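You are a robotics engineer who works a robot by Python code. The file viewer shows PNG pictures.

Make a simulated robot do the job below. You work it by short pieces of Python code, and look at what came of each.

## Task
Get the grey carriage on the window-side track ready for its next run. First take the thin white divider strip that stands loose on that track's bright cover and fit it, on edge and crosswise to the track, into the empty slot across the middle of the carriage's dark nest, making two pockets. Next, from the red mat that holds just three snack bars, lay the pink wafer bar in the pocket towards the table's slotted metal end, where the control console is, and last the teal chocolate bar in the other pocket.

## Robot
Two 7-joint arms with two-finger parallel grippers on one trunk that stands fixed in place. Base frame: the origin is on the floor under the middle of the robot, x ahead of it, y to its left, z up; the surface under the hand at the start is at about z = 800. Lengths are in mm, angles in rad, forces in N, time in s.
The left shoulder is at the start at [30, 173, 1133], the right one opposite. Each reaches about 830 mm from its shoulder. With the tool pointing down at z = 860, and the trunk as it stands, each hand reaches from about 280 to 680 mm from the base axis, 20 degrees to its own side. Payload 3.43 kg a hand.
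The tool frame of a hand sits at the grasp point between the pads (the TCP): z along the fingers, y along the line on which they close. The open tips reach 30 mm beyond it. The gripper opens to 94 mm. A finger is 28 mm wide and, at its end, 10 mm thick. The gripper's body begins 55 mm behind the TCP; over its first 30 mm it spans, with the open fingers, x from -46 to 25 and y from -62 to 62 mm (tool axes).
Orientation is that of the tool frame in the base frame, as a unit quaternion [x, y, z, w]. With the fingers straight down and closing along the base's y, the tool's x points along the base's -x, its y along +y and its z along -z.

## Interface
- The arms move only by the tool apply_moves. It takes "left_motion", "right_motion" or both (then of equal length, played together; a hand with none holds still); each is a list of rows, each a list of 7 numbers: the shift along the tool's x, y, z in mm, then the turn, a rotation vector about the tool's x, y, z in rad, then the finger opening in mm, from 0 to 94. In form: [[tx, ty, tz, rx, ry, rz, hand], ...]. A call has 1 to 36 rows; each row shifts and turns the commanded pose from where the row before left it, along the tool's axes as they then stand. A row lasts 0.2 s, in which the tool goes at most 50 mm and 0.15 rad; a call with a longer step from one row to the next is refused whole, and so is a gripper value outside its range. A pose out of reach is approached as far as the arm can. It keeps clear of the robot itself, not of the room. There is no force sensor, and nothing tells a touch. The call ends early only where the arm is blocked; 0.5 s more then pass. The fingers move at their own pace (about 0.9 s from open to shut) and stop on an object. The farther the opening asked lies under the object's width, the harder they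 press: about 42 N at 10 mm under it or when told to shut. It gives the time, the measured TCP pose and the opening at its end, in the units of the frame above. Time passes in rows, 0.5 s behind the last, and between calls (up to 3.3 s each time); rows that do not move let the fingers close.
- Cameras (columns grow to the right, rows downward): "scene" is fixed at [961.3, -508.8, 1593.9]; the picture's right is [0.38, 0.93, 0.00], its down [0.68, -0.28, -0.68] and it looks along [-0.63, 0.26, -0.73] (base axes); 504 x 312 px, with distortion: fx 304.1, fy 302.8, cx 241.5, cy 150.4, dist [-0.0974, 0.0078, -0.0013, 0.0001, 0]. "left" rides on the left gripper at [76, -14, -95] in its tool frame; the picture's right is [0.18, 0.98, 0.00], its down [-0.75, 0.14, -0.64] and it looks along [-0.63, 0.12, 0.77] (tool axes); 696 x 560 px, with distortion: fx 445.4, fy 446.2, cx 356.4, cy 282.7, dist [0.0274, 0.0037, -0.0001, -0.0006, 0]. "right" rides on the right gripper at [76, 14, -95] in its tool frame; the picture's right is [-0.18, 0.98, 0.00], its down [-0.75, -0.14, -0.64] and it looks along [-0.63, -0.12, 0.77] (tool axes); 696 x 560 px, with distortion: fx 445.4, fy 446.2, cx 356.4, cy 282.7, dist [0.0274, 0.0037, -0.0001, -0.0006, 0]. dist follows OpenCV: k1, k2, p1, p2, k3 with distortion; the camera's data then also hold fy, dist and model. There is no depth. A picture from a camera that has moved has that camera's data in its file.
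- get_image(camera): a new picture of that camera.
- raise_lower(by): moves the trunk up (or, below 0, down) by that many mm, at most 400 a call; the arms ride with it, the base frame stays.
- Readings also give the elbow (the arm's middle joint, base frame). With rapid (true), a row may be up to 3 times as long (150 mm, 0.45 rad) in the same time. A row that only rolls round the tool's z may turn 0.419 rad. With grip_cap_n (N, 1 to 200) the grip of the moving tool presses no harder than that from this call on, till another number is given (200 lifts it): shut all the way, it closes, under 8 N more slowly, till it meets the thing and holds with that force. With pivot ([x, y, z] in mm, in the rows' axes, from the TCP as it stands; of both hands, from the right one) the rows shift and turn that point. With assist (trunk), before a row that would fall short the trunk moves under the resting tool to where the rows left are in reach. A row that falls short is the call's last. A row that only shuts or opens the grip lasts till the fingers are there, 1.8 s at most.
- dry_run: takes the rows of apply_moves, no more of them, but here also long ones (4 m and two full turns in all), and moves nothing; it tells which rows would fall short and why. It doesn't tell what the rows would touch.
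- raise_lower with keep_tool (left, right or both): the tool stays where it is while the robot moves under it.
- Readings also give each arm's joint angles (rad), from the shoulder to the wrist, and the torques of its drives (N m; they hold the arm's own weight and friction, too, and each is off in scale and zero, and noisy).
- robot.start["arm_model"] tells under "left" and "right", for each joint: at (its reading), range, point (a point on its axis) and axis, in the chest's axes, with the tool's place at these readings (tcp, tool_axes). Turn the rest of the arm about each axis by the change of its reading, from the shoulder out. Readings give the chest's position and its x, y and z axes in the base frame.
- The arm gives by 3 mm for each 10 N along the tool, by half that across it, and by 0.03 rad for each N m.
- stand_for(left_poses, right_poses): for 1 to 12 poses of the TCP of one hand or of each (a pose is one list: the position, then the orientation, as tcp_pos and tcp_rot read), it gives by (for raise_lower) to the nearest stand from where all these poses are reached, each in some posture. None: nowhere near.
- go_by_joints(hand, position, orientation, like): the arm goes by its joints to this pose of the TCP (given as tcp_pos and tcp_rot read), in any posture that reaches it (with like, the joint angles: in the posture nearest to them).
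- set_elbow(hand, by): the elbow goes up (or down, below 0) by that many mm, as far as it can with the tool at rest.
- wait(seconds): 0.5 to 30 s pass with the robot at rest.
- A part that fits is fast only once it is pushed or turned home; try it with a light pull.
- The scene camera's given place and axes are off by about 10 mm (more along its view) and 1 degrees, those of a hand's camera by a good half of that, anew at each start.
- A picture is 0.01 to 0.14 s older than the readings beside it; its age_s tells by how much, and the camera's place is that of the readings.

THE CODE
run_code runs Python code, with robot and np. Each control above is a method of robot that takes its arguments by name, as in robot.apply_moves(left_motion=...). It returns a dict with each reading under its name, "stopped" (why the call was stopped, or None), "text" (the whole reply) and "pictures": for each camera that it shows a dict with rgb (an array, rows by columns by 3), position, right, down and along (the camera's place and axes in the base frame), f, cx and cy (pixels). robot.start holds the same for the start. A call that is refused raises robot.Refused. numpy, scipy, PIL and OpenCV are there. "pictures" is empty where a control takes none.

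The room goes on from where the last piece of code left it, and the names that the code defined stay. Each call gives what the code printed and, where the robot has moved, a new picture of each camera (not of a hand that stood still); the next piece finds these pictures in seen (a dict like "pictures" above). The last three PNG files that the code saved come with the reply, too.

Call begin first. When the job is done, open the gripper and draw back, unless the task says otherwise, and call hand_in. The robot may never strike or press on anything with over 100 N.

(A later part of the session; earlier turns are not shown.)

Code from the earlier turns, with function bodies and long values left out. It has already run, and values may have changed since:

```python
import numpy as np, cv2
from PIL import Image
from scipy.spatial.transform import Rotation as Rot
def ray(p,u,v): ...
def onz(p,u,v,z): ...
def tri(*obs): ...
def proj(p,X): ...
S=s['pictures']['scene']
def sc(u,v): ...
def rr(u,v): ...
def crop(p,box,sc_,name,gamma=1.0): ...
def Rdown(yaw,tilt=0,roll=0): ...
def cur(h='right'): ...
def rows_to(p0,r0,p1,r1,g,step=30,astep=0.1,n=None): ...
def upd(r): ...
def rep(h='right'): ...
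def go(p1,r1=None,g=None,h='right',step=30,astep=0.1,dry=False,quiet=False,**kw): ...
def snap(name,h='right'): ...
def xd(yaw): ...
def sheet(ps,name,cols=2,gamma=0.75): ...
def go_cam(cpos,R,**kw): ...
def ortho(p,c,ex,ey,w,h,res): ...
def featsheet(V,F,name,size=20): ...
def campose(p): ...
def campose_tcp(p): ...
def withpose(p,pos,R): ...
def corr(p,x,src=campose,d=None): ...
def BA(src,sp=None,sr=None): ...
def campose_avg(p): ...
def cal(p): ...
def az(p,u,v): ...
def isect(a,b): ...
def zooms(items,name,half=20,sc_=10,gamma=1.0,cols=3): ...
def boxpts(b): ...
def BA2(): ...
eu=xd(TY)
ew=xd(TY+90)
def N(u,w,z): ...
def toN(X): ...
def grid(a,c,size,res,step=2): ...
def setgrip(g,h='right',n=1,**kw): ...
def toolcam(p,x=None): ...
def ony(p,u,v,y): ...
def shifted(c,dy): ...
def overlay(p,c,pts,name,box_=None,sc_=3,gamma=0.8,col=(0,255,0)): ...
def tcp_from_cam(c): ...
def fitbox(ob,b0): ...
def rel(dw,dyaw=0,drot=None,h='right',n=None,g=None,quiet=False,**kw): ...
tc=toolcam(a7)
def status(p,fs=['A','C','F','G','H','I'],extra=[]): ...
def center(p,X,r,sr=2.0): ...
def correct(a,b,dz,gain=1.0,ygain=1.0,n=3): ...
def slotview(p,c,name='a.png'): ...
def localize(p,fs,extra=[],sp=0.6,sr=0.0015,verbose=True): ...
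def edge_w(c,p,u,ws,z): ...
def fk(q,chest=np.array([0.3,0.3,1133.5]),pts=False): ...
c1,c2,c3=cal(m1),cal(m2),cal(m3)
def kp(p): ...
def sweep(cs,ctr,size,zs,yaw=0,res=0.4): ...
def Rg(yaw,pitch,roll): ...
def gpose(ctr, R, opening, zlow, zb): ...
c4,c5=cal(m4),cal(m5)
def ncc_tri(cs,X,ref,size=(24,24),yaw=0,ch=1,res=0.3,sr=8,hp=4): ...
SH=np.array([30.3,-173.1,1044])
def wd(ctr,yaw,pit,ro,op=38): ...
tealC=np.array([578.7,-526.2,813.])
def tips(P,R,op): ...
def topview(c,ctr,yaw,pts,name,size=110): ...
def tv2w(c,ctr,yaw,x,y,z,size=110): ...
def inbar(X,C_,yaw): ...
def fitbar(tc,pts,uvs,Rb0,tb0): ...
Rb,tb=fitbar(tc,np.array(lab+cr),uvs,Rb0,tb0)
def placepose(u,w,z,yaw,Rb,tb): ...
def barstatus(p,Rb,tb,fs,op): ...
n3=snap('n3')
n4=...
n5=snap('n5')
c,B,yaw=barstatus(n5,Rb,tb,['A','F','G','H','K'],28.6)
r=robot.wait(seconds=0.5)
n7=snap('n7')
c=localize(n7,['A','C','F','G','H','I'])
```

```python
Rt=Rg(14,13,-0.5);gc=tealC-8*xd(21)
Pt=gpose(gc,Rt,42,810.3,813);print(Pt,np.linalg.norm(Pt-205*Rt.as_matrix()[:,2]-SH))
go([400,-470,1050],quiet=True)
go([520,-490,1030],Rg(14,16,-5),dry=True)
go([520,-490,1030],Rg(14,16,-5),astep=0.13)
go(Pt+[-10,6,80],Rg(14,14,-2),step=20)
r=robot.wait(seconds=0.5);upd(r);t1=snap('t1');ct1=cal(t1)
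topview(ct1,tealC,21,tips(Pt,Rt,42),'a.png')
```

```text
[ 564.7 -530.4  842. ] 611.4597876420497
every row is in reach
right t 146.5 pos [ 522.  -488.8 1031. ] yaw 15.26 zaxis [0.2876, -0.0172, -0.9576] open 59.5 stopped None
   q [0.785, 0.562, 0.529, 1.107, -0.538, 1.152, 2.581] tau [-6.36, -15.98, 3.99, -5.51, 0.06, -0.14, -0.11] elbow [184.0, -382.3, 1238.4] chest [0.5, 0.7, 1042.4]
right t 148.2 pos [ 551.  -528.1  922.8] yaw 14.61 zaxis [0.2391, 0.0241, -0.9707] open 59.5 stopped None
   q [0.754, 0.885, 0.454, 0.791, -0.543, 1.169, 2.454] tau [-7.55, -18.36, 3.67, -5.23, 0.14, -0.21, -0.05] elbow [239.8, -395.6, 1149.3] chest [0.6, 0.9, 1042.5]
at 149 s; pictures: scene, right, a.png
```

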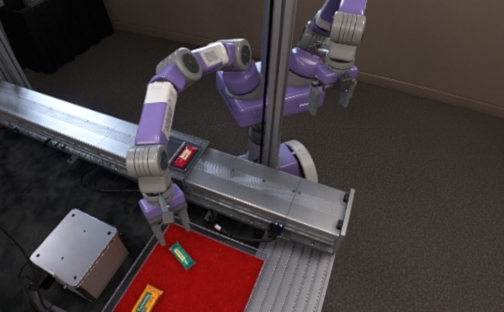

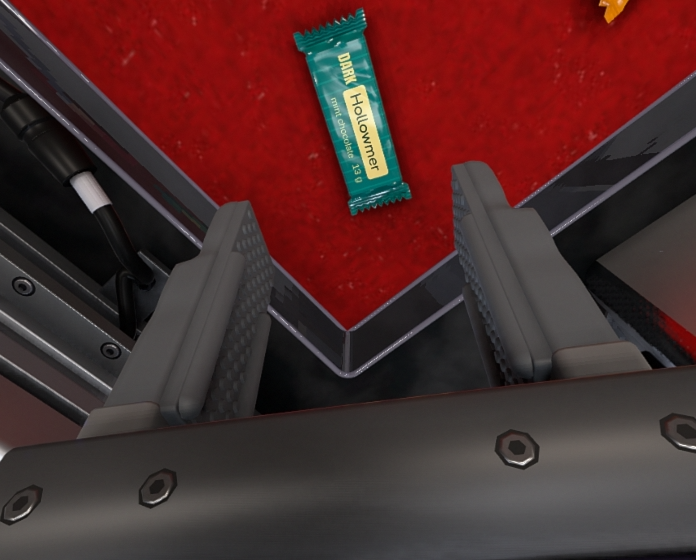

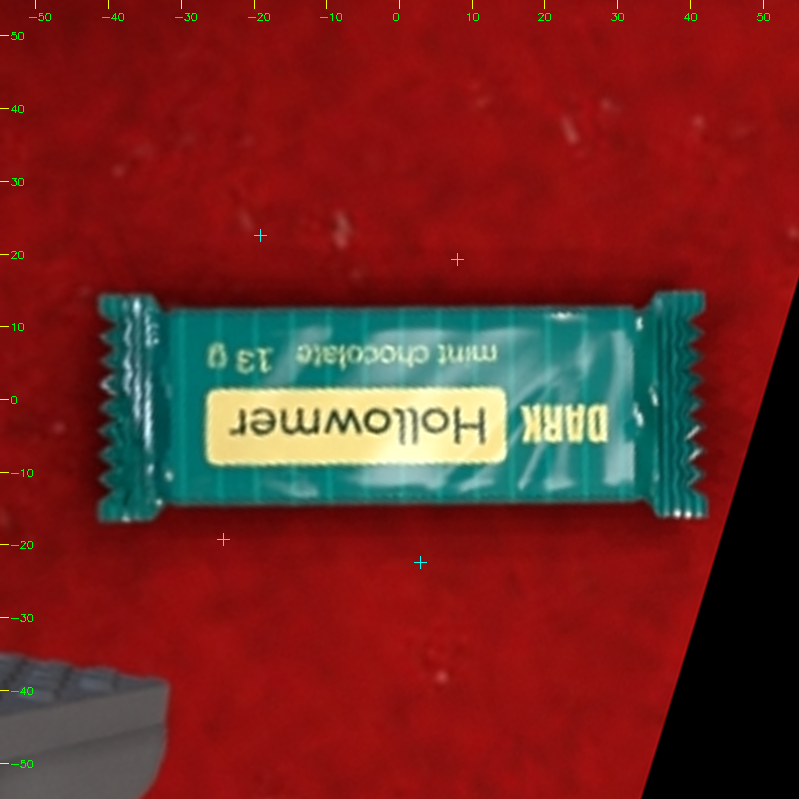

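```python
tealC=tealC+0.4*xd(21)-0.9*xd(111)
Rt=Rg(14.5,12,-0.3);gc=tealC-7*xd(21)
Pt=gpose(gc,Rt,41,810.3,813);print(Pt,np.linalg.norm(Pt-205*Rt.as_matrix()[:,2]-SH))
go(Pt+[0,0,40],Rt,g=41,step=15)
go(Pt+[0,0,15],Rt,step=10)
r=robot.wait(seconds=0.5);upd(r);t2=snap('t2');ct2=cal(t2);P,R=tcp_from_cam(ct2);print(P,tips(P,R,41)[:,2])
topview(ct2,tealC,21,tips(P,R,41),'a.png')
print(ncc_tri([c1,c3,c4,ct1,ct2],[590,-490,809],3,(24,24)),ncc_tri([c1,c3,c4,ct1,ct2],[582,-530,817],3,(40,16),21))
```

```text
[ 566.9 -530.8  841.7] 616.4846746453865
right t 150.7 pos [ 568.3 -529.5  882.6] yaw 14.81 zaxis [0.2021, 0.0503, -0.9781] open 40.1 stopped None
   q [0.686, 1.087, 0.429, 0.489, -0.541, 1.283, 2.377] tau [-7.14, -19.33, 3.02, -5.57, 0.25, -0.12, -0.1] elbow [270.6, -382.7, 1093.4] chest [0.9, 0.8, 1042.4]
right t 151.8 pos [ 567.8 -530.4  856.8] yaw 14.11 zaxis [0.2062, 0.0495, -0.9772] open 40.1 stopped None
   q [0.705, 1.107, 0.417, 0.532, -0.538, 1.22, 2.391] tau [-7.76, -19.39, 3.28, -5.23, 0.24, -0.11, -0.12] elbow [270.6, -385.9, 1087.2] chest [0.7, 0.9, 1042.5]
[ 568.  -529.8  856.4] [825.1 825.2 831.  831.1]
((array([ 589.8, -489.5,  808. ]), [0.3, 0.5, 0.8, 1.4, 0.5]), [0.93, 0.94, 0.87, 0.62]) ((array([ 581.9, -530. ,  815.6]), [0.1, 0.6, 1.0, 1.4, 0.8]), [0.79, 0.8, 0.87, 0.88])
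at 152 s; pictures: scene, right, a.png
```

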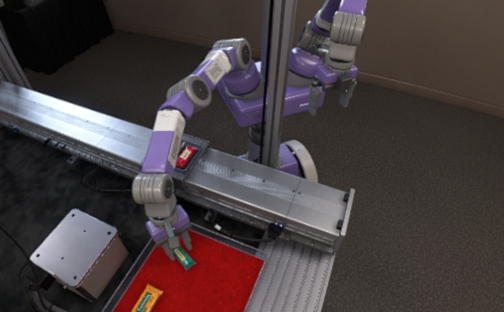

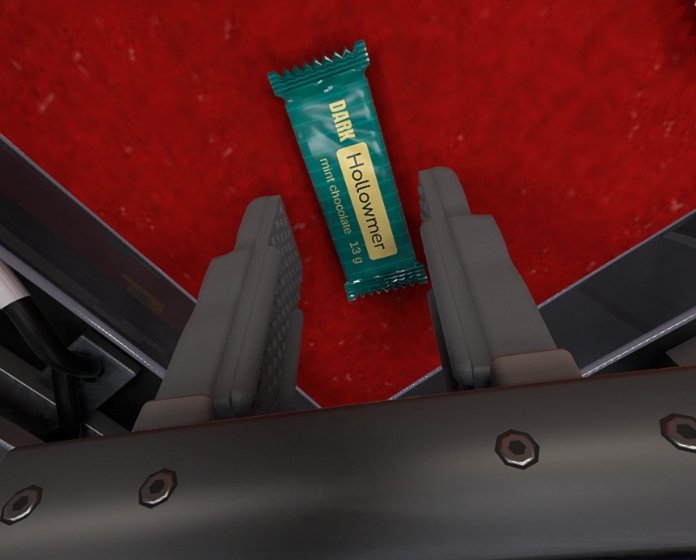

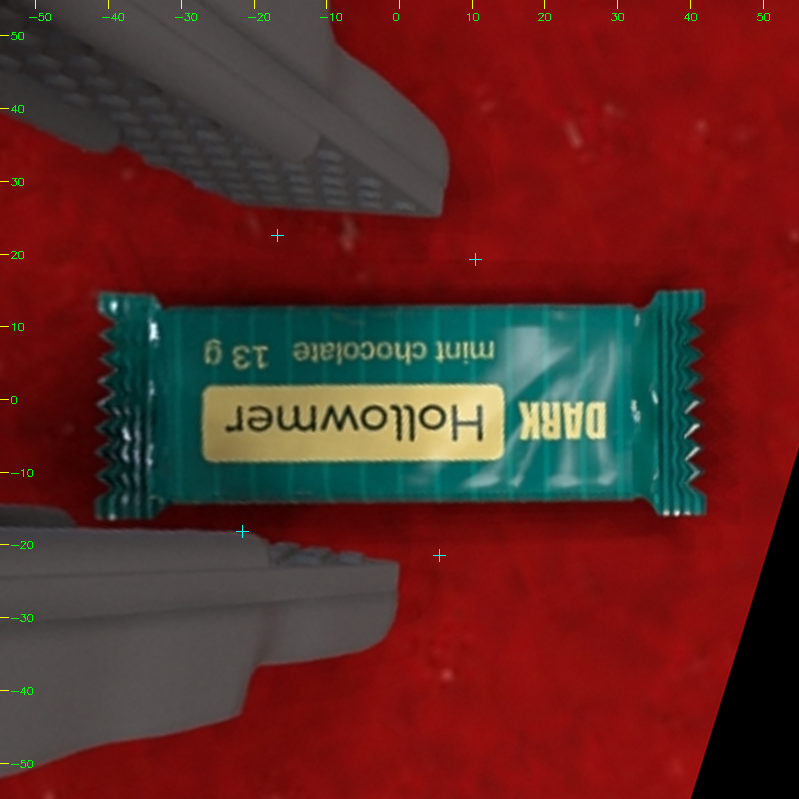

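```python
rel(-1.0*xd(111)-1.0*xd(21)+[0,0,-10],n=3);r=robot.wait(seconds=0.5);upd(r)
t3=snap('t3');P,R=tcp_from_cam(cal(t3));print(P,tips(P,R,41)[:,2])
rel([0,0,809.8-tips(P,R,41)[:,2].min()],n=3);r=robot.wait(seconds=0.5);upd(r);rep()
t4=snap('t4');ct4=cal(t4);P,R=tcp_from_cam(ct4);print(P,tips(P,R,41)[:,2])
topview(ct4,tealC,21,tips(P,R,41),'a.png')
```

```text
right t 153.3 pos [ 567.1 -530.4  845.8] yaw 14.21 zaxis [0.204, 0.0515, -0.9776] open 40.1 stopped None
   q [0.707, 1.131, 0.414, 0.511, -0.536, 1.213, 2.379] tau [-7.63, -19.43, 3.14, -5.29, 0.23, -0.18, -0.06] elbow [271.9, -386.0, 1079.2] chest [0.6, 0.9, 1042.5]
[ 567.3 -530.3  845.6] [814.2 814.3 820.1 820.2]
right t 154.7 pos [ 567.1 -532.   841.7] yaw 14.21 zaxis [0.204, 0.0515, -0.9776] open 40.1 stopped None
   q [0.709, 1.138, 0.412, 0.51, -0.536, 1.206, 2.379] tau [-8.3, -19.39, 3.07, -5.6, 0.24, -0.02, -0.15] elbow [272.7, -389.1, 1078.7] chest [0.8, 0.9, 1042.4]
right t 155.2 pos [ 567.2 -531.8  841.9] yaw 14.21 zaxis [0.204, 0.0515, -0.9776] open 40.1 stopped None
   q [0.709, 1.138, 0.412, 0.51, -0.536, 1.206, 2.379] tau [-7.88, -19.13, 3.06, -5.35, 0.25, -0.11, -0.12] elbow [270.9, -389.0, 1077.3] chest [0.7, 0.9, 1042.4]
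[ 567.5 -531.4  841.6] [810.3 810.3 816.2 816.2]
at 155 s; pictures: scene, right, a.png
```

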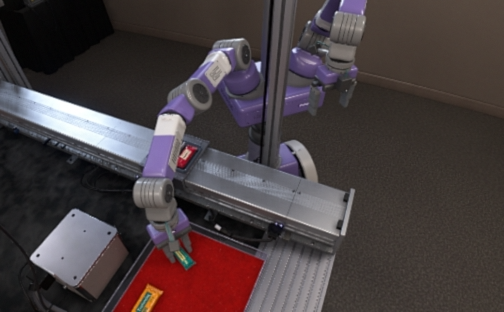

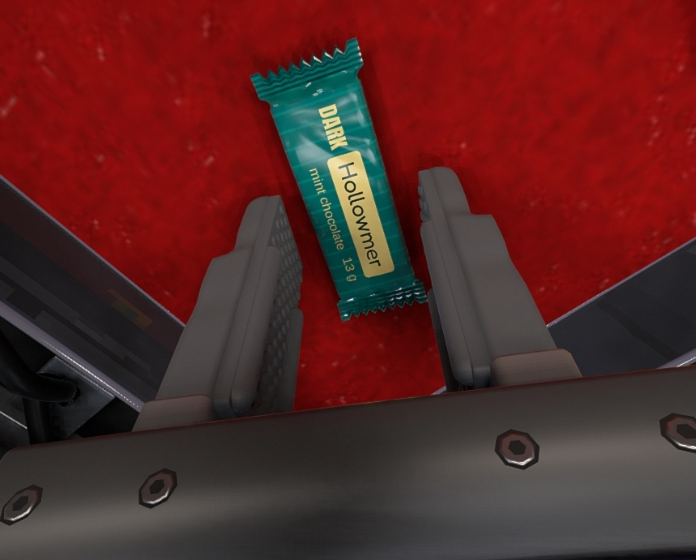

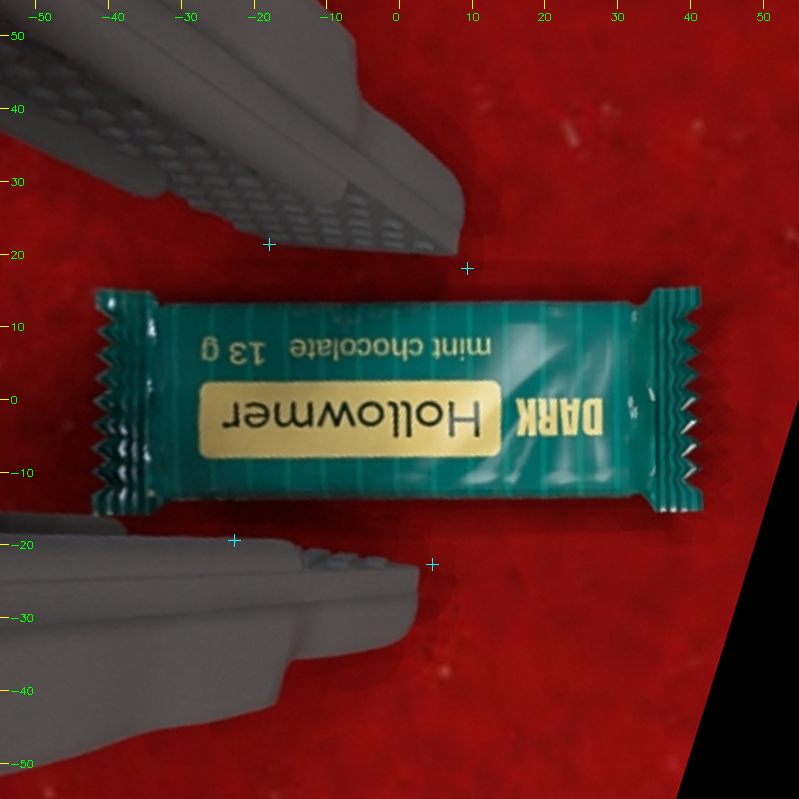

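```python
rel([0,0,-0.8],n=1)
setgrip(0,grip_cap_n=7);r=robot.wait(seconds=1.0);upd(r);rep()
t5=snap('t5');Pg,Rgr=tcp_from_cam(cal(t5))
rel([-3,2,25],n=5);r=robot.wait(seconds=0.7);upd(r);rep()
t6=snap('t6')
Image.fromarray(np.hstack([cv2.resize(a['rgb'][0:340,220:460],None,fx=2.8,fy=2.8,interpolation=cv2.INTER_CUBIC) for a in (t5,t6)])).save('a.png')
```

```text
right t 155.8 pos [ 567.1 -531.8  840.9] yaw 14.21 zaxis [0.204, 0.0515, -0.9776] open 40.1 stopped None
   q [0.709, 1.141, 0.412, 0.51, -0.536, 1.204, 2.379] tau [-8.27, -18.78, 3.03, -5.66, 0.27, -0.03, -0.18] elbow [270.7, -385.4, 1076.6] chest [0.7, 0.9, 1042.4]
opening 26.5 None
right t 158.1 pos [ 567.1 -531.8  840.9] yaw 14.21 zaxis [0.204, 0.0515, -0.9776] open 26.5 stopped None
   q [0.709, 1.141, 0.412, 0.51, -0.536, 1.204, 2.379] tau [-8.17, -18.99, 3.1, -5.36, 0.22, -0.1, -0.12] elbow [270.7, -385.4, 1076.6] chest [0.7, 0.9, 1042.4]
right t 159.7 pos [ 564.1 -528.   865.3] yaw 14.21 zaxis [0.204, 0.0515, -0.9776] open 26.5 stopped None
   q [0.712, 1.065, 0.407, 0.592, -0.525, 1.206, 2.403] tau [-8.29, -18.69, 3.31, -5.71, 0.22, -0.15, -0.07] elbow [263.8, -388.0, 1100.9] chest [0.8, 0.9, 1042.4]
right t 160.4 pos [ 564.2 -528.   865.3] yaw 14.21 zaxis [0.204, 0.0515, -0.9776] open 26.5 stopped None
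   q [0.712, 1.065, 0.407, 0.592, -0.525, 1.206, 2.403] tau [-7.85, -18.92, 3.2, -5.35, 0.26, -0.09, -0.1] elbow [263.8, -388.0, 1100.9] chest [0.7, 0.9, 1042.4]
at 160 s; pictures: scene, right, a.png
```

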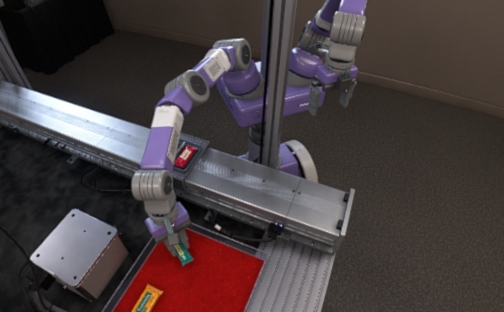

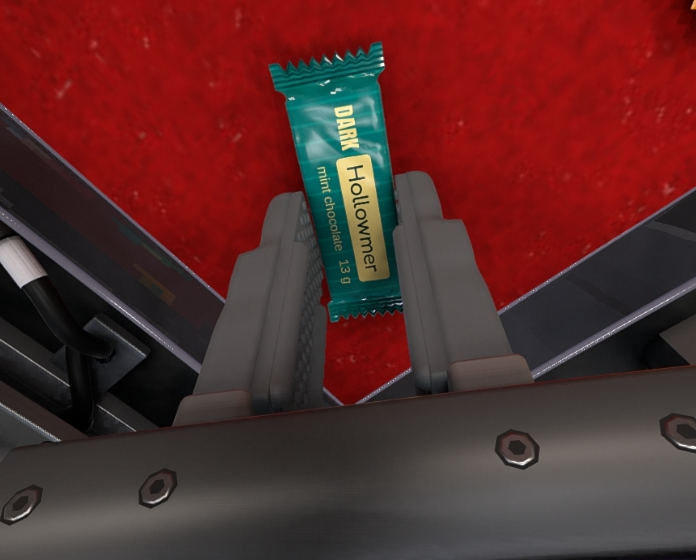

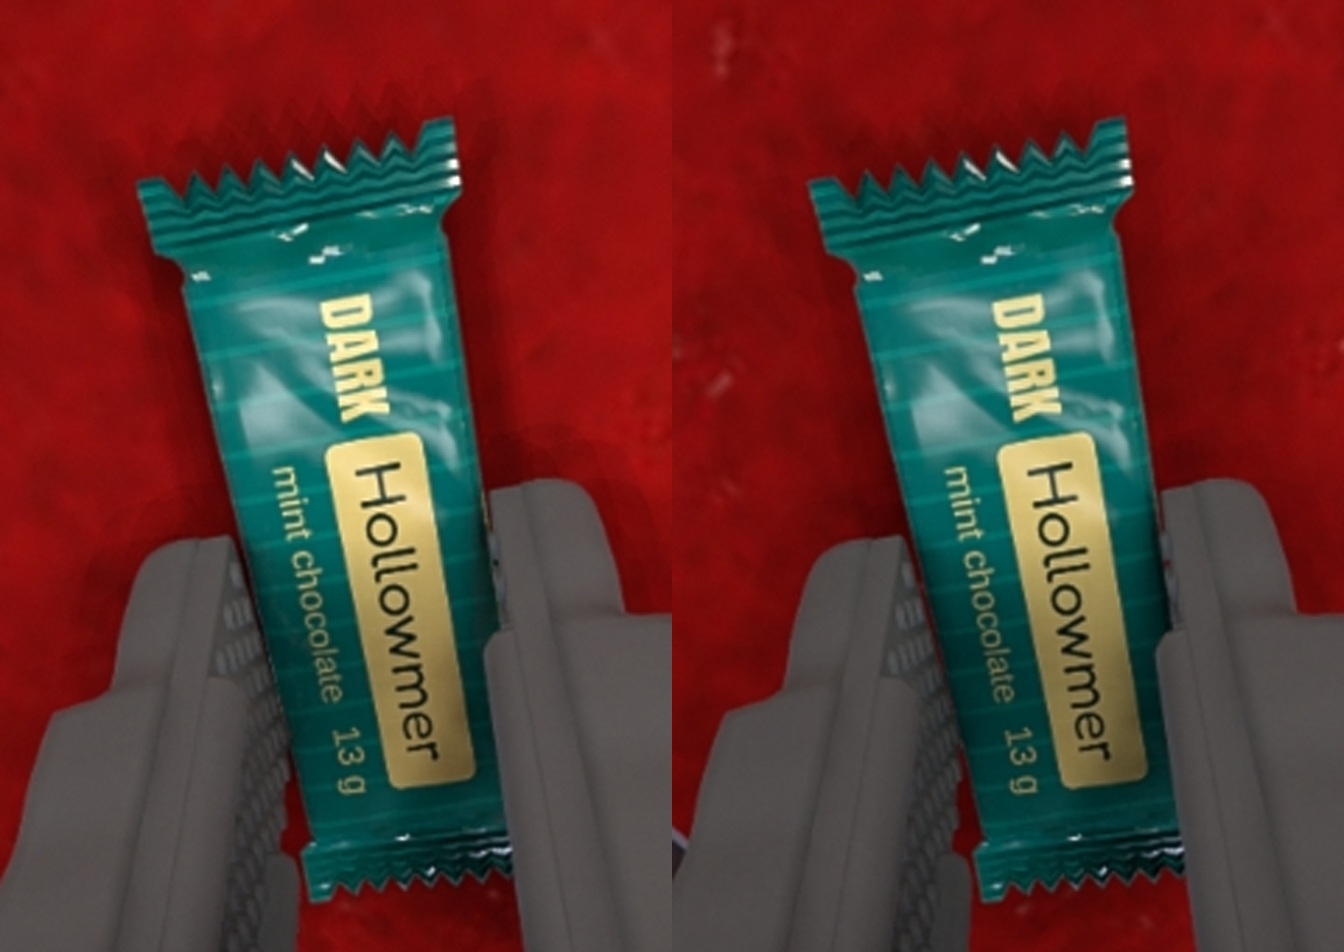

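```python
tC=tealC.copy();tC[2]=812.4;tC=tC-0.2*xd(21)-0.2*xd(111)
cr=[inbar(tv2w(ct4,tealC,21,x,y,812.4),tC,21) for x,y in [(699,287),(703,510),(95,290)]]
lb=[inbar(tv2w(ct4,tealC,21,x,y,816.2),tC,21) for x,y in [(602,397),(602,436),(199,419)]]
print(cr,lb)
uvs=[(268.3,64.3),(381.1,41.1),(330.8,322.2),(334.0,107.0),(351.8,104.3),(374.2,280.2)]
Rb0=Rgr.inv()*Rot.from_rotvec([0,0,np.radians(14.2)]);tb0=Rgr.inv().apply(tC-Pg)
Rb2,tb2=fitbar(tc,np.array(cr+lb),uvs,Rb0,tb0)
print('bar in tool',tb2,Rb2.as_matrix().round(3).tolist(),'world at grasp',Pg+Rgr.apply(tb2))
Pq,Rq=placepose(-29.5,0,927.5,135,Rb2,tb2);print(Pq,[toN(x) for x in tips(Pq,Rq,27+22)])
go([550,-518,940],step=15)
go([510,-495,1020],step=20)
go(Pq+[0,0,62],Rq,dry=True)
go(Pq+[0,0,62],Rq,step=20,astep=0.1)
go(Pq+[0,0,25],Rq,step=10)
r=robot.wait(seconds=0.5);upd(r);u1=snap('u1')
c,B,yaw=barstatus(u1,Rb2,tb2,['A','C','E','F','G','H','I'],26.5)
```

```text
[array([41.4, 15.8,  0. ]), array([ 41.9, -15. ,   0. ]), array([-42. ,  15.4,   0. ])] [array([28.3,  0.1,  3.8]), array([28.3, -5.1,  3.8]), array([-25.8,  -2.8,   3.8])]
res [0.3, 0.3, -0.3, -0.8, -0.3, 0.0, -0.4, 0.6, 0.6, -0.1, -0.0, -0.1, -0.1, 0.0, -0.0] drot deg [-0.5, 0.1, -0.3]
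bar in tool [ 6.   0.  29.5] [[0.977, 0.003, 0.212], [0.005, -1.0, -0.008], [0.212, 0.009, -0.977]] world at grasp [ 578.8 -528.3  813.7]
[ 301.2 -492.9  955.1] [array([-54. , -19.7, 924. ]), array([ -5. , -19.5, 923.6]), array([-54.1,   7.6, 929.9]), array([ -5.1,   7.9, 929.5])]
right t 162.2 pos [ 551.2 -517.7  941.6] yaw 14.21 zaxis [0.204, 0.0515, -0.9776] open 26.5 stopped None
   q [0.738, 0.89, 0.492, 0.744, -0.569, 1.264, 2.473] tau [-6.78, -18.77, 3.68, -5.39, 0.28, -0.18, -0.08] elbow [239.9, -392.9, 1154.7] chest [-0.6, 1.1, 1044.6]
right t 163.6 pos [ 507.8 -493.4 1018.6] yaw 14.22 zaxis [0.2042, 0.0495, -0.9777] open 26.5 stopped None
   q [0.799, 0.618, 0.538, 1.025, -0.513, 1.274, 2.541] tau [-6.93, -16.37, 4.03, -5.78, 0.21, -0.06, -0.19] elbow [190.3, -386.5, 1223.5] chest [1.2, 1.1, 1043.8]
every row is in reach
right t 168.3 pos [ 302.8 -494.6 1017.5] yaw 135.52 zaxis [-0.1559, 0.1388, -0.978] open 26.5 stopped None
   q [1.457, 0.347, 0.972, 1.529, -0.548, 1.471, 0.367] tau [-4.18, -12.98, 4.42, -5.61, 0.25, 0.42, -0.12] elbow [74.0, -392.5, 1277.9] chest [1.0, 1.3, 1043.3]
right t 169.6 pos [ 300.7 -494.6  980. ] yaw 135.24 zaxis [-0.1589, 0.1471, -0.9763] open 26.5 stopped None
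   q [1.456, 0.387, 0.935, 1.595, -0.574, 1.379, 0.387] tau [-3.21, -13.01, 4.28, -4.93, 0.17, 0.3, -0.16] elbow [75.7, -401.5, 1267.3] chest [1.2, 1.2, 1043.3]
skip E
skip F
loc d [-0.37, -0.06, -0.38] [-0.8, 0.0, -0.4] res [0.3, 0.2, 0.9, 0.3, 0.4]
bar [-31.4   0.1 951.7] yaw 135.04 up [0.003, -0.003, 1.0]
outer tips [[-55.6, -19.6, 948.1], [-7.1, -19.4, 947.8], [-55.7, 7.7, 954.2], [-7.2, 8.0, 953.8]]
at 170 s; pictures: scene, right
```

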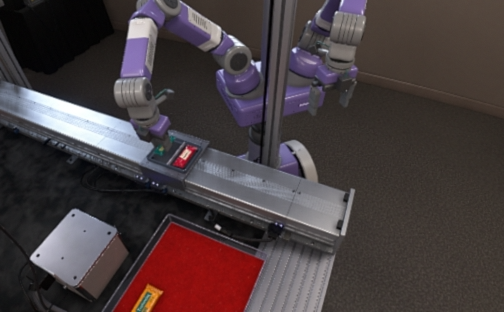

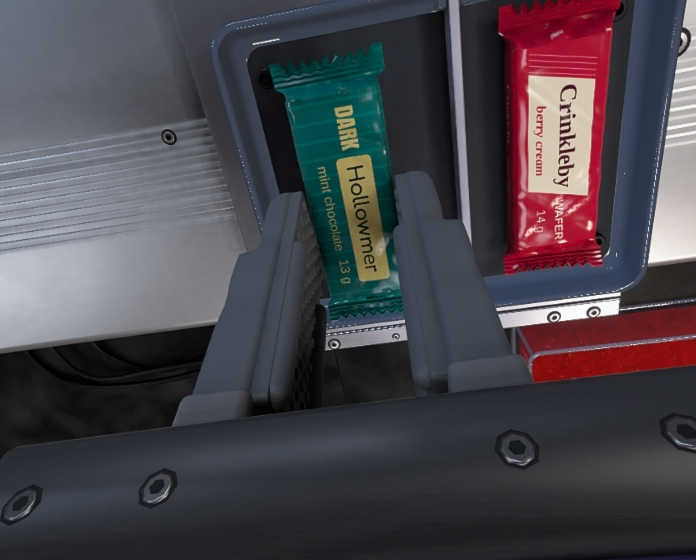

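```python
FS2=['A','C','G','H','I']
rel((-29.5-B[0])*eu-B[1]*ew+[0,0,935-B[2]],dyaw=135-yaw,n=4);r=robot.wait(seconds=0.5);upd(r)
u2=snap('u2');c,B,yaw=barstatus(u2,Rb2,tb2,FS2,26.5)
if abs(B[0]+29.5)<3 and abs(B[1])<3:
    rel(0.6*((-29.5-B[0])*eu-B[1]*ew)+[0,0,929.0-B[2]],n=4);r=robot.wait(seconds=0.5);upd(r);rep()
    u3=snap('u3');c,B,yaw=barstatus(u3,Rb2,tb2,FS2,26.5)
```

```text
right t 171.1 pos [ 302.5 -493.   964. ] yaw 135.24 zaxis [-0.1589, 0.1471, -0.9763] open 26.5 stopped None
   q [1.442, 0.412, 0.918, 1.62, -0.593, 1.342, 0.407] tau [-3.73, -13.28, 4.32, -5.11, 0.15, 0.31, -0.11] elbow [76.5, -408.1, 1262.7] chest [1.3, 1.0, 1043.3]
skip A
loc d [-0.42, 0.35, -0.52] [0.3, -0.1, 0.7] res [0.5, 2.3, 0.2, 0.4]
bar [-28.8   0.3 936. ] yaw 135.06 up [0.002, -0.004, 1.0]
outer tips [[-53.0, -19.5, 932.3], [-4.5, -19.2, 932.0], [-53.1, 7.9, 938.3], [-4.6, 8.2, 938.0]]
right t 172.7 pos [ 303.6 -492.9  956. ] yaw 135.24 zaxis [-0.1589, 0.1471, -0.9763] open 26.5 stopped None
   q [1.461, 0.435, 0.946, 1.628, -0.621, 1.335, 0.426] tau [-3.53, -13.35, 4.29, -4.39, 0.26, 0.22, -0.11] elbow [75.4, -410.2, 1258.2] chest [1.2, 1.2, 1043.9]
right t 173.2 pos [ 303.6 -492.9  956. ] yaw 135.24 zaxis [-0.1571, 0.1463, -0.9767] open 26.5 stopped None
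   q [1.461, 0.435, 0.946, 1.628, -0.621, 1.333, 0.426] tau [-3.44, -13.2, 4.27, -4.84, 0.17, 0.32, -0.13] elbow [75.4, -410.2, 1258.2] chest [1.2, 1.1, 1043.9]
skip A
drop G
loc d [-0.88, 0.13, -0.34] [0.2, 0.9, 0.0] res [0.0, 0.2, 0.2]
bar [-28.9   0.2 928.6] yaw 135.07 up [0.002, -0.004, 1.0]
outer tips [[-53.0, -19.5, 925.0], [-4.6, -19.2, 924.6], [-53.2, 7.8, 931.0], [-4.7, 8.1, 930.7]]
at 173 s; pictures: scene, right
```

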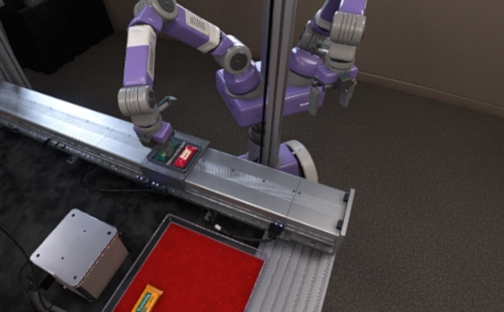

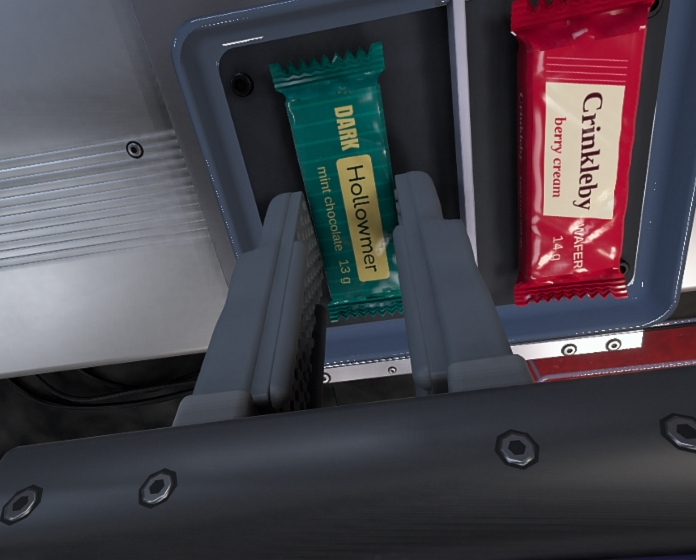

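```python
rel([0,0,-1.3],n=2);r=robot.wait(seconds=0.5);upd(r);rep()
u4=snap('u4');c,B,yaw=barstatus(u4,Rb2,tb2,['C','H','I'],26.5)
```

```text
right t 173.9 pos [ 303.2 -493.3  955.8] yaw 135.41 zaxis [-0.1546, 0.1472, -0.977] open 26.5 stopped None
   q [1.464, 0.433, 0.946, 1.63, -0.62, 1.328, 0.422] tau [-1.57, -12.25, 3.66, -3.97, 0.01, 0.39, -0.15] elbow [73.3, -413.3, 1257.7] chest [1.2, 1.4, 1043.9]
right t 174.4 pos [ 303.1 -493.3  955.8] yaw 135.41 zaxis [-0.1546, 0.1472, -0.977] open 26.5 stopped None
   q [1.466, 0.433, 0.946, 1.63, -0.62, 1.328, 0.422] tau [-2.1, -12.02, 3.5, -4.08, -0.06, 0.39, -0.1] elbow [73.3, -413.3, 1257.7] chest [1.1, 1.4, 1043.9]
loc d [-1.18, -0.28, -0.38] [-0.1, 1.0, -0.4] res [0.0, 0.2, 0.1]
bar [-29.4   0.1 928.4] yaw 135.06 up [-0.001, -0.004, 1.0]
outer tips [[-53.6, -19.7, 924.7], [-5.1, -19.3, 924.5], [-53.8, 7.7, 930.7], [-5.3, 8.0, 930.5]]
at 174 s; pictures: scene
```

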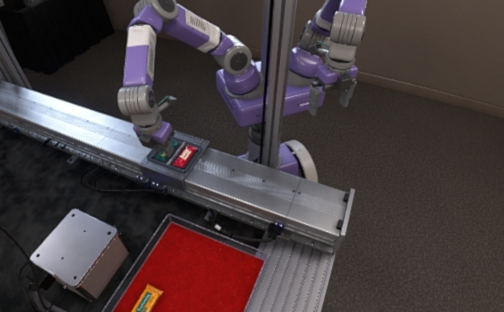

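```python
rel([0,0,1.2],n=1,quiet=True)
setgrip(33);r=robot.wait(seconds=0.7);upd(r);rep()
rel([0,0,8],n=3,quiet=True);rel([0,0,35],n=3,quiet=True)
setgrip(94)
go_cam(N(0,25,1140),Rdown(135,15),step=20);r=robot.wait(seconds=0.5);upd(r);f1=snap('f1')
P=N(0,0,1030)+32*xd(215);go(P,Rdown(215),astep=0.12);r=robot.wait(seconds=0.5);upd(r);f2=snap('f2')
cf1=localize(f1,['A','C','E','F','G','H','I']);cf2=localize(f2,['F','G','H','I','J','K'])
Image.fromarray(grid((255*(ortho(cf1,N(0,0,932),eu,-ew,160,160,0.17)/255.)**0.7).astype(np.uint8),(0,0),160,0.17,10)).save('a.png')
crop(f2,(130,0,560,340),3,'b.png',0.7)
```

```text
opening 33.2 None
right t 176.4 pos [ 301.1 -493.9  956.9] yaw 134.78 zaxis [-0.1556, 0.1487, -0.9766] open 33.2 stopped None
   q [1.463, 0.435, 0.942, 1.63, -0.62, 1.328, 0.431] tau [-3.41, -13.31, 4.42, -4.87, 0.21, 0.31, -0.12] elbow [72.7, -409.4, 1259.0] chest [1.2, 1.1, 1043.9]
opening 93.6 None
right t 180.0 pos [ 321.1 -491.5 1026.8] yaw 135.23 zaxis [-0.1926, 0.1778, -0.965] open 93.6 stopped None
   q [1.351, 0.414, 0.944, 1.419, -0.564, 1.587, 0.405] tau [-3.81, -13.29, 4.32, -4.8, 0.16, 0.31, -0.08] elbow [91.0, -402.7, 1263.6] chest [1.3, 1.2, 1043.9]
right t 183.3 pos [ 288.7 -482.7 1029.5] yaw -144.72 zaxis [0.007, 0.0043, -1.0] open 93.6 stopped None
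   q [2.033, 0.101, 1.396, 1.784, -0.407, 1.148, -1.133] tau [-3.1, -6.44, 3.13, -5.72, 0.15, 0.04, -0.12] elbow [43.7, -328.9, 1325.1] chest [1.2, 1.1, 1043.9]
skip E
skip I
loc d [-1.2, -0.28, -0.04] [-0.0, 0.3, -0.5] res [0.6, 0.9, 0.5, 0.6, 0.8]
loc d [-0.98, -0.4, 0.34] [-0.3, 0.3, -0.2] res [0.6, 0.3, 0.7, 0.5, 0.7, 0.9]
at 184 s; pictures: scene, right, a.png, b.png
```

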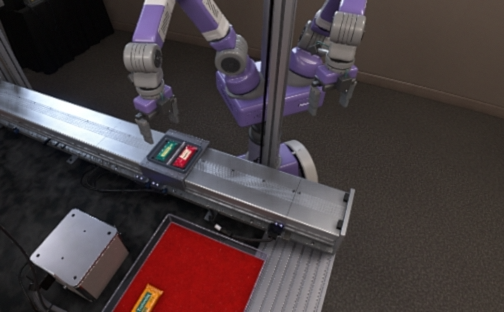

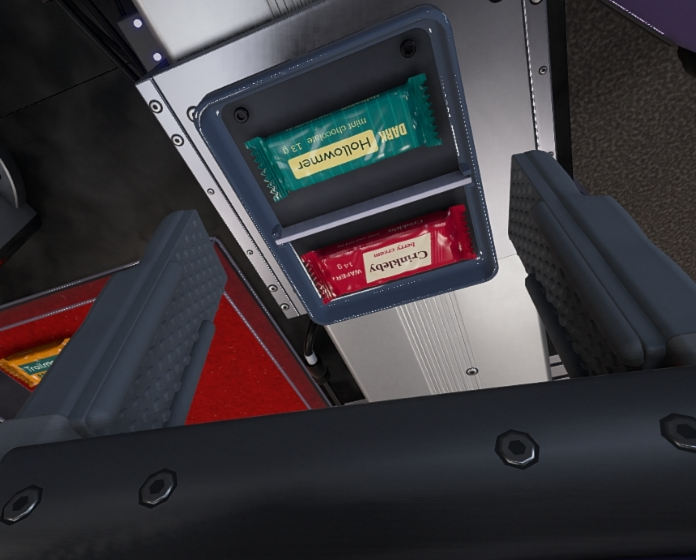

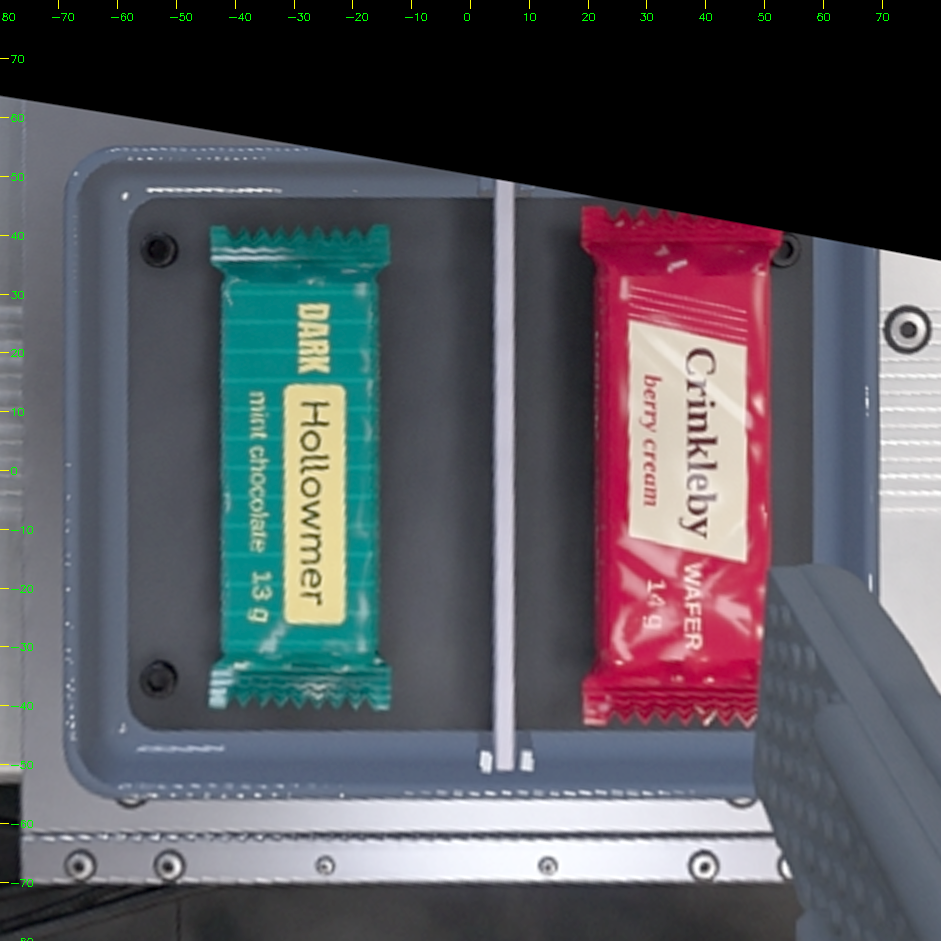

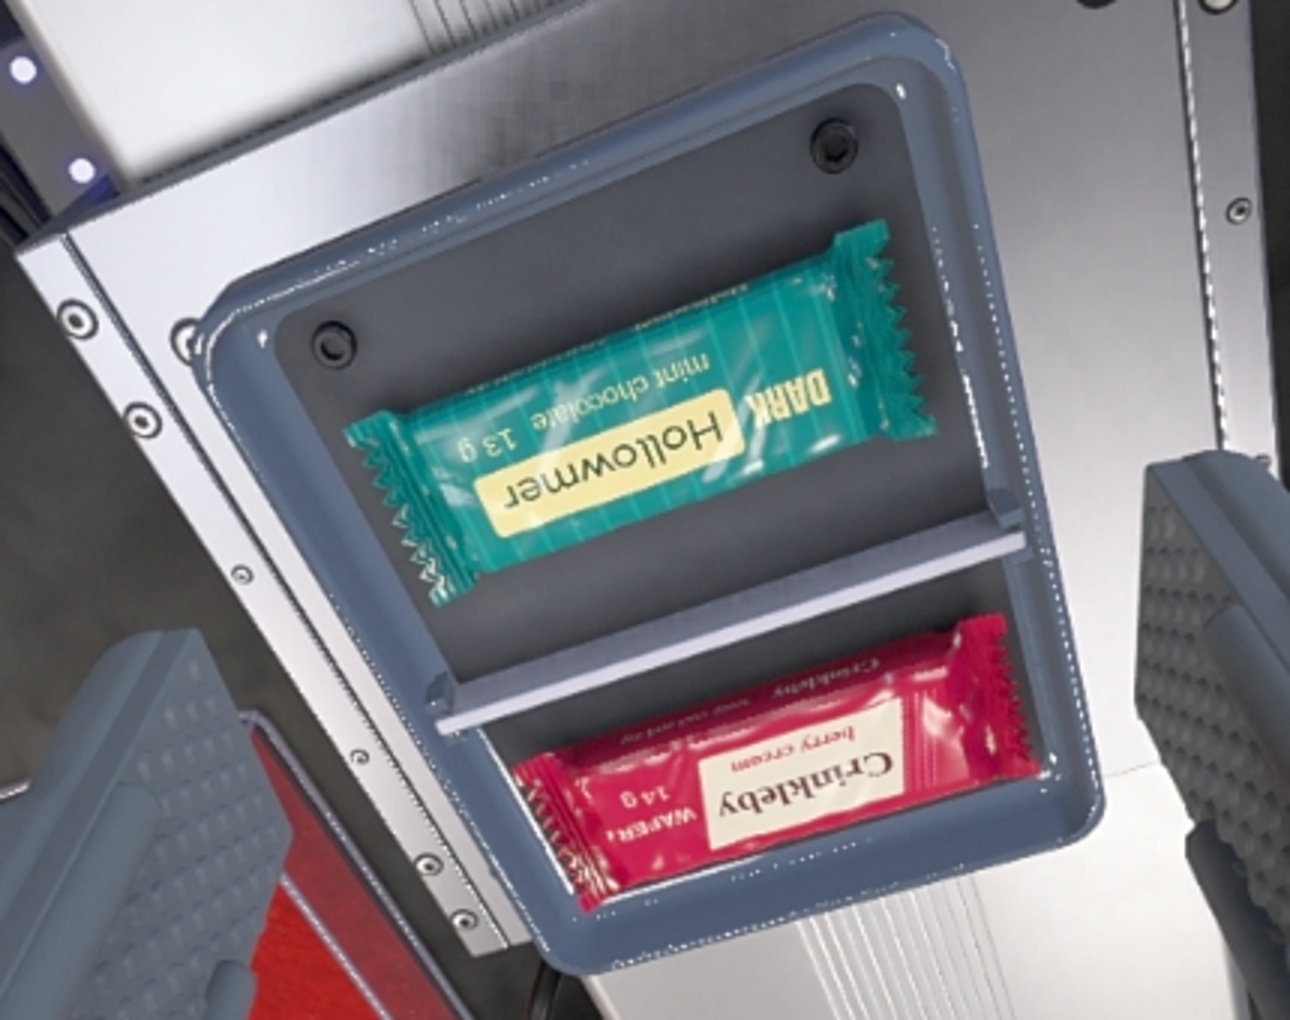

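```python
cn7=localize(n7,['A','C','H','I'],verbose=False)
t=ncc_tri([cf1,cf2,cn7],N(-27,-5,931),0,(44,16),135);print('teal top',t, 'floor',t[0][0][2]-7.7)
t=ncc_tri([cf1,cf2,cn7],N(36,4,936),0,(36,18),135);print('pink top',t,'floor',t[0][0][2]-12.3)
# divider top from the side view, taken at its known place along the track
def onu(c,u_,v_,uu):
    o,d=ray(c,u_,v_);o_=toN(o);return toN(o+d*(uu-o_[0])/(d@eu))
print('divider top ends',onu(cf2,130+439/3-.33,727/3-.33,5.75),onu(cf2,130+1023/3-.33,540/3-.33,5.75))
go([300,-470,1130],Rdown(190),step=25)
r=robot.raise_lower(by=90);upd(r);rep()
go([350,-470,1230],Rdown(180),step=25)
r=robot.wait(seconds=2);upd(r)
sn=robot.get_image(camera='scene')['pictures']['scene'];z=snap('z')
im=np.hstack([cv2.resize(a['rgb'][100:312,20:360],None,fx=2.2,fy=2.2,interpolation=cv2.INTER_CUBIC) for a in (S,sn)]);Image.fromarray(im).save('b.png')
```

```text
teal top ((array([ 297.8, -486.5,  930.1]), [0.0, 0.0]), [0.9, 0.15]) floor 922.4345427214531
pink top ((array([ 336.1, -435.4,  934.8]), [0.1, 0.1, 0.1]), [0.82, 0.82]) floor 922.511160692559
divider top ends [  5.8 -50.3 932.6] [  5.8  50.3 933.1]
right t 185.4 pos [ 299.  -469.5 1132.1] yaw -170.37 zaxis [-0.0038, -0.0023, -1.0] open 93.6 stopped None
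   q [1.937, -0.094, 1.25, 1.532, -0.185, 1.419, -0.838] tau [-2.88, -5.95, 2.48, -6.3, 0.01, 0.09, -0.15] elbow [66.2, -276.9, 1350.4] chest [1.2, 0.9, 1044.0]
right t 187.1 pos [ 299.5 -469.5 1221.6] yaw -170.36 zaxis [-0.004, -0.0003, -1.0] open 93.6 stopped None
   q [1.88, -0.079, 1.215, 1.524, -0.206, 1.431, -0.82] tau [-3.26, -7.03, 2.28, -6.61, 0.1, 0.19, -0.16] elbow [66.1, -282.0, 1435.3] chest [-0.2, 0.6, 1129.6]
right t 188.1 pos [ 347.3 -471.7 1230.8] yaw -180.00 zaxis [-0.006, 0.002, -1.0] open 93.6 stopped None
   q [1.475, 0.248, 1.232, 1.346, -0.571, 1.609, -0.316] tau [-3.24, -11.74, 4.4, -5.29, 0.17, 0.05, -0.16] elbow [73.0, -363.0, 1395.4] chest [0.4, -1.2, 1133.4]
at 190 s; pictures: scene, right, left, b.png
```

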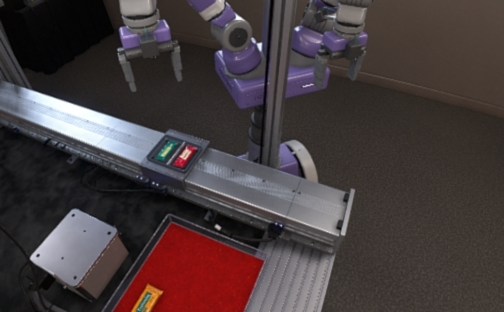

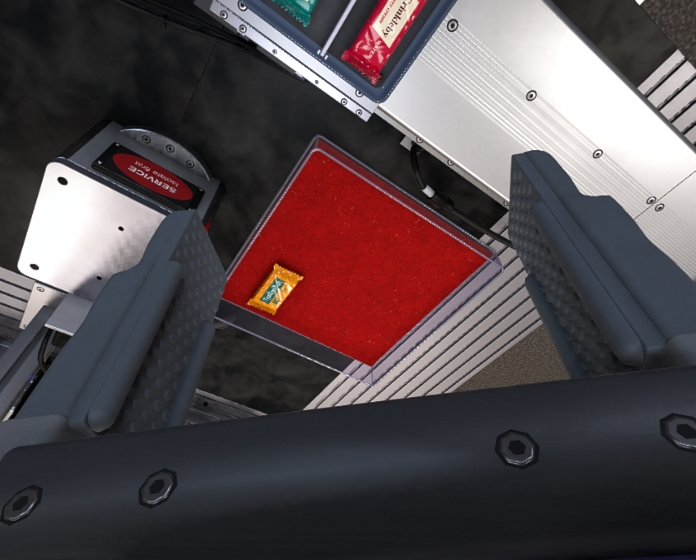

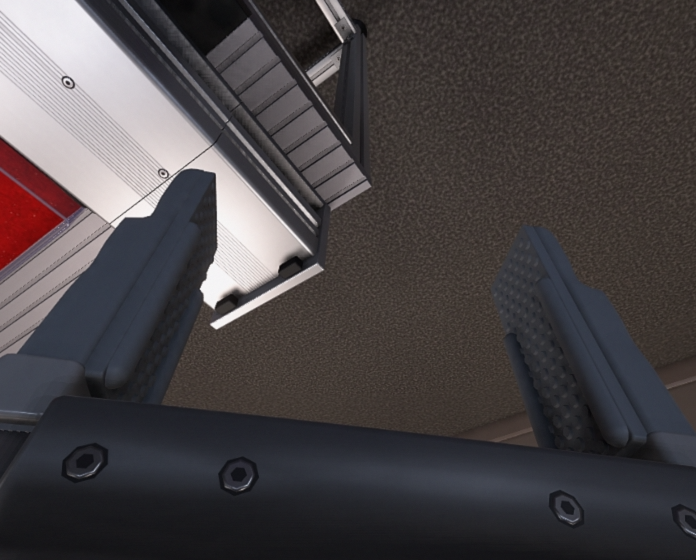

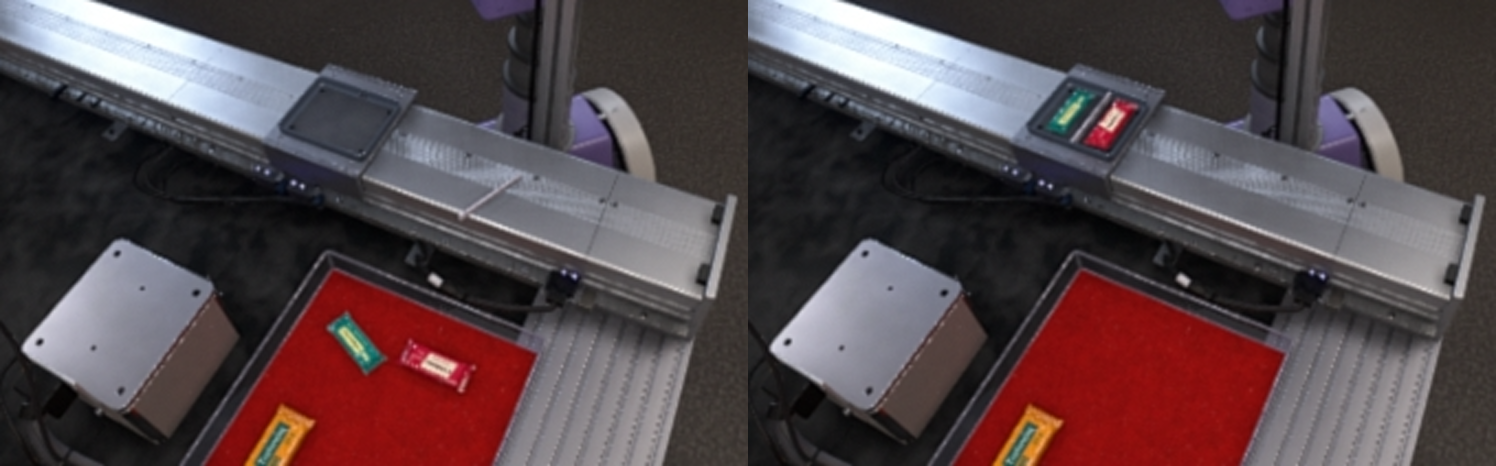

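Request:
hand_in()

```text
Handed in.
```

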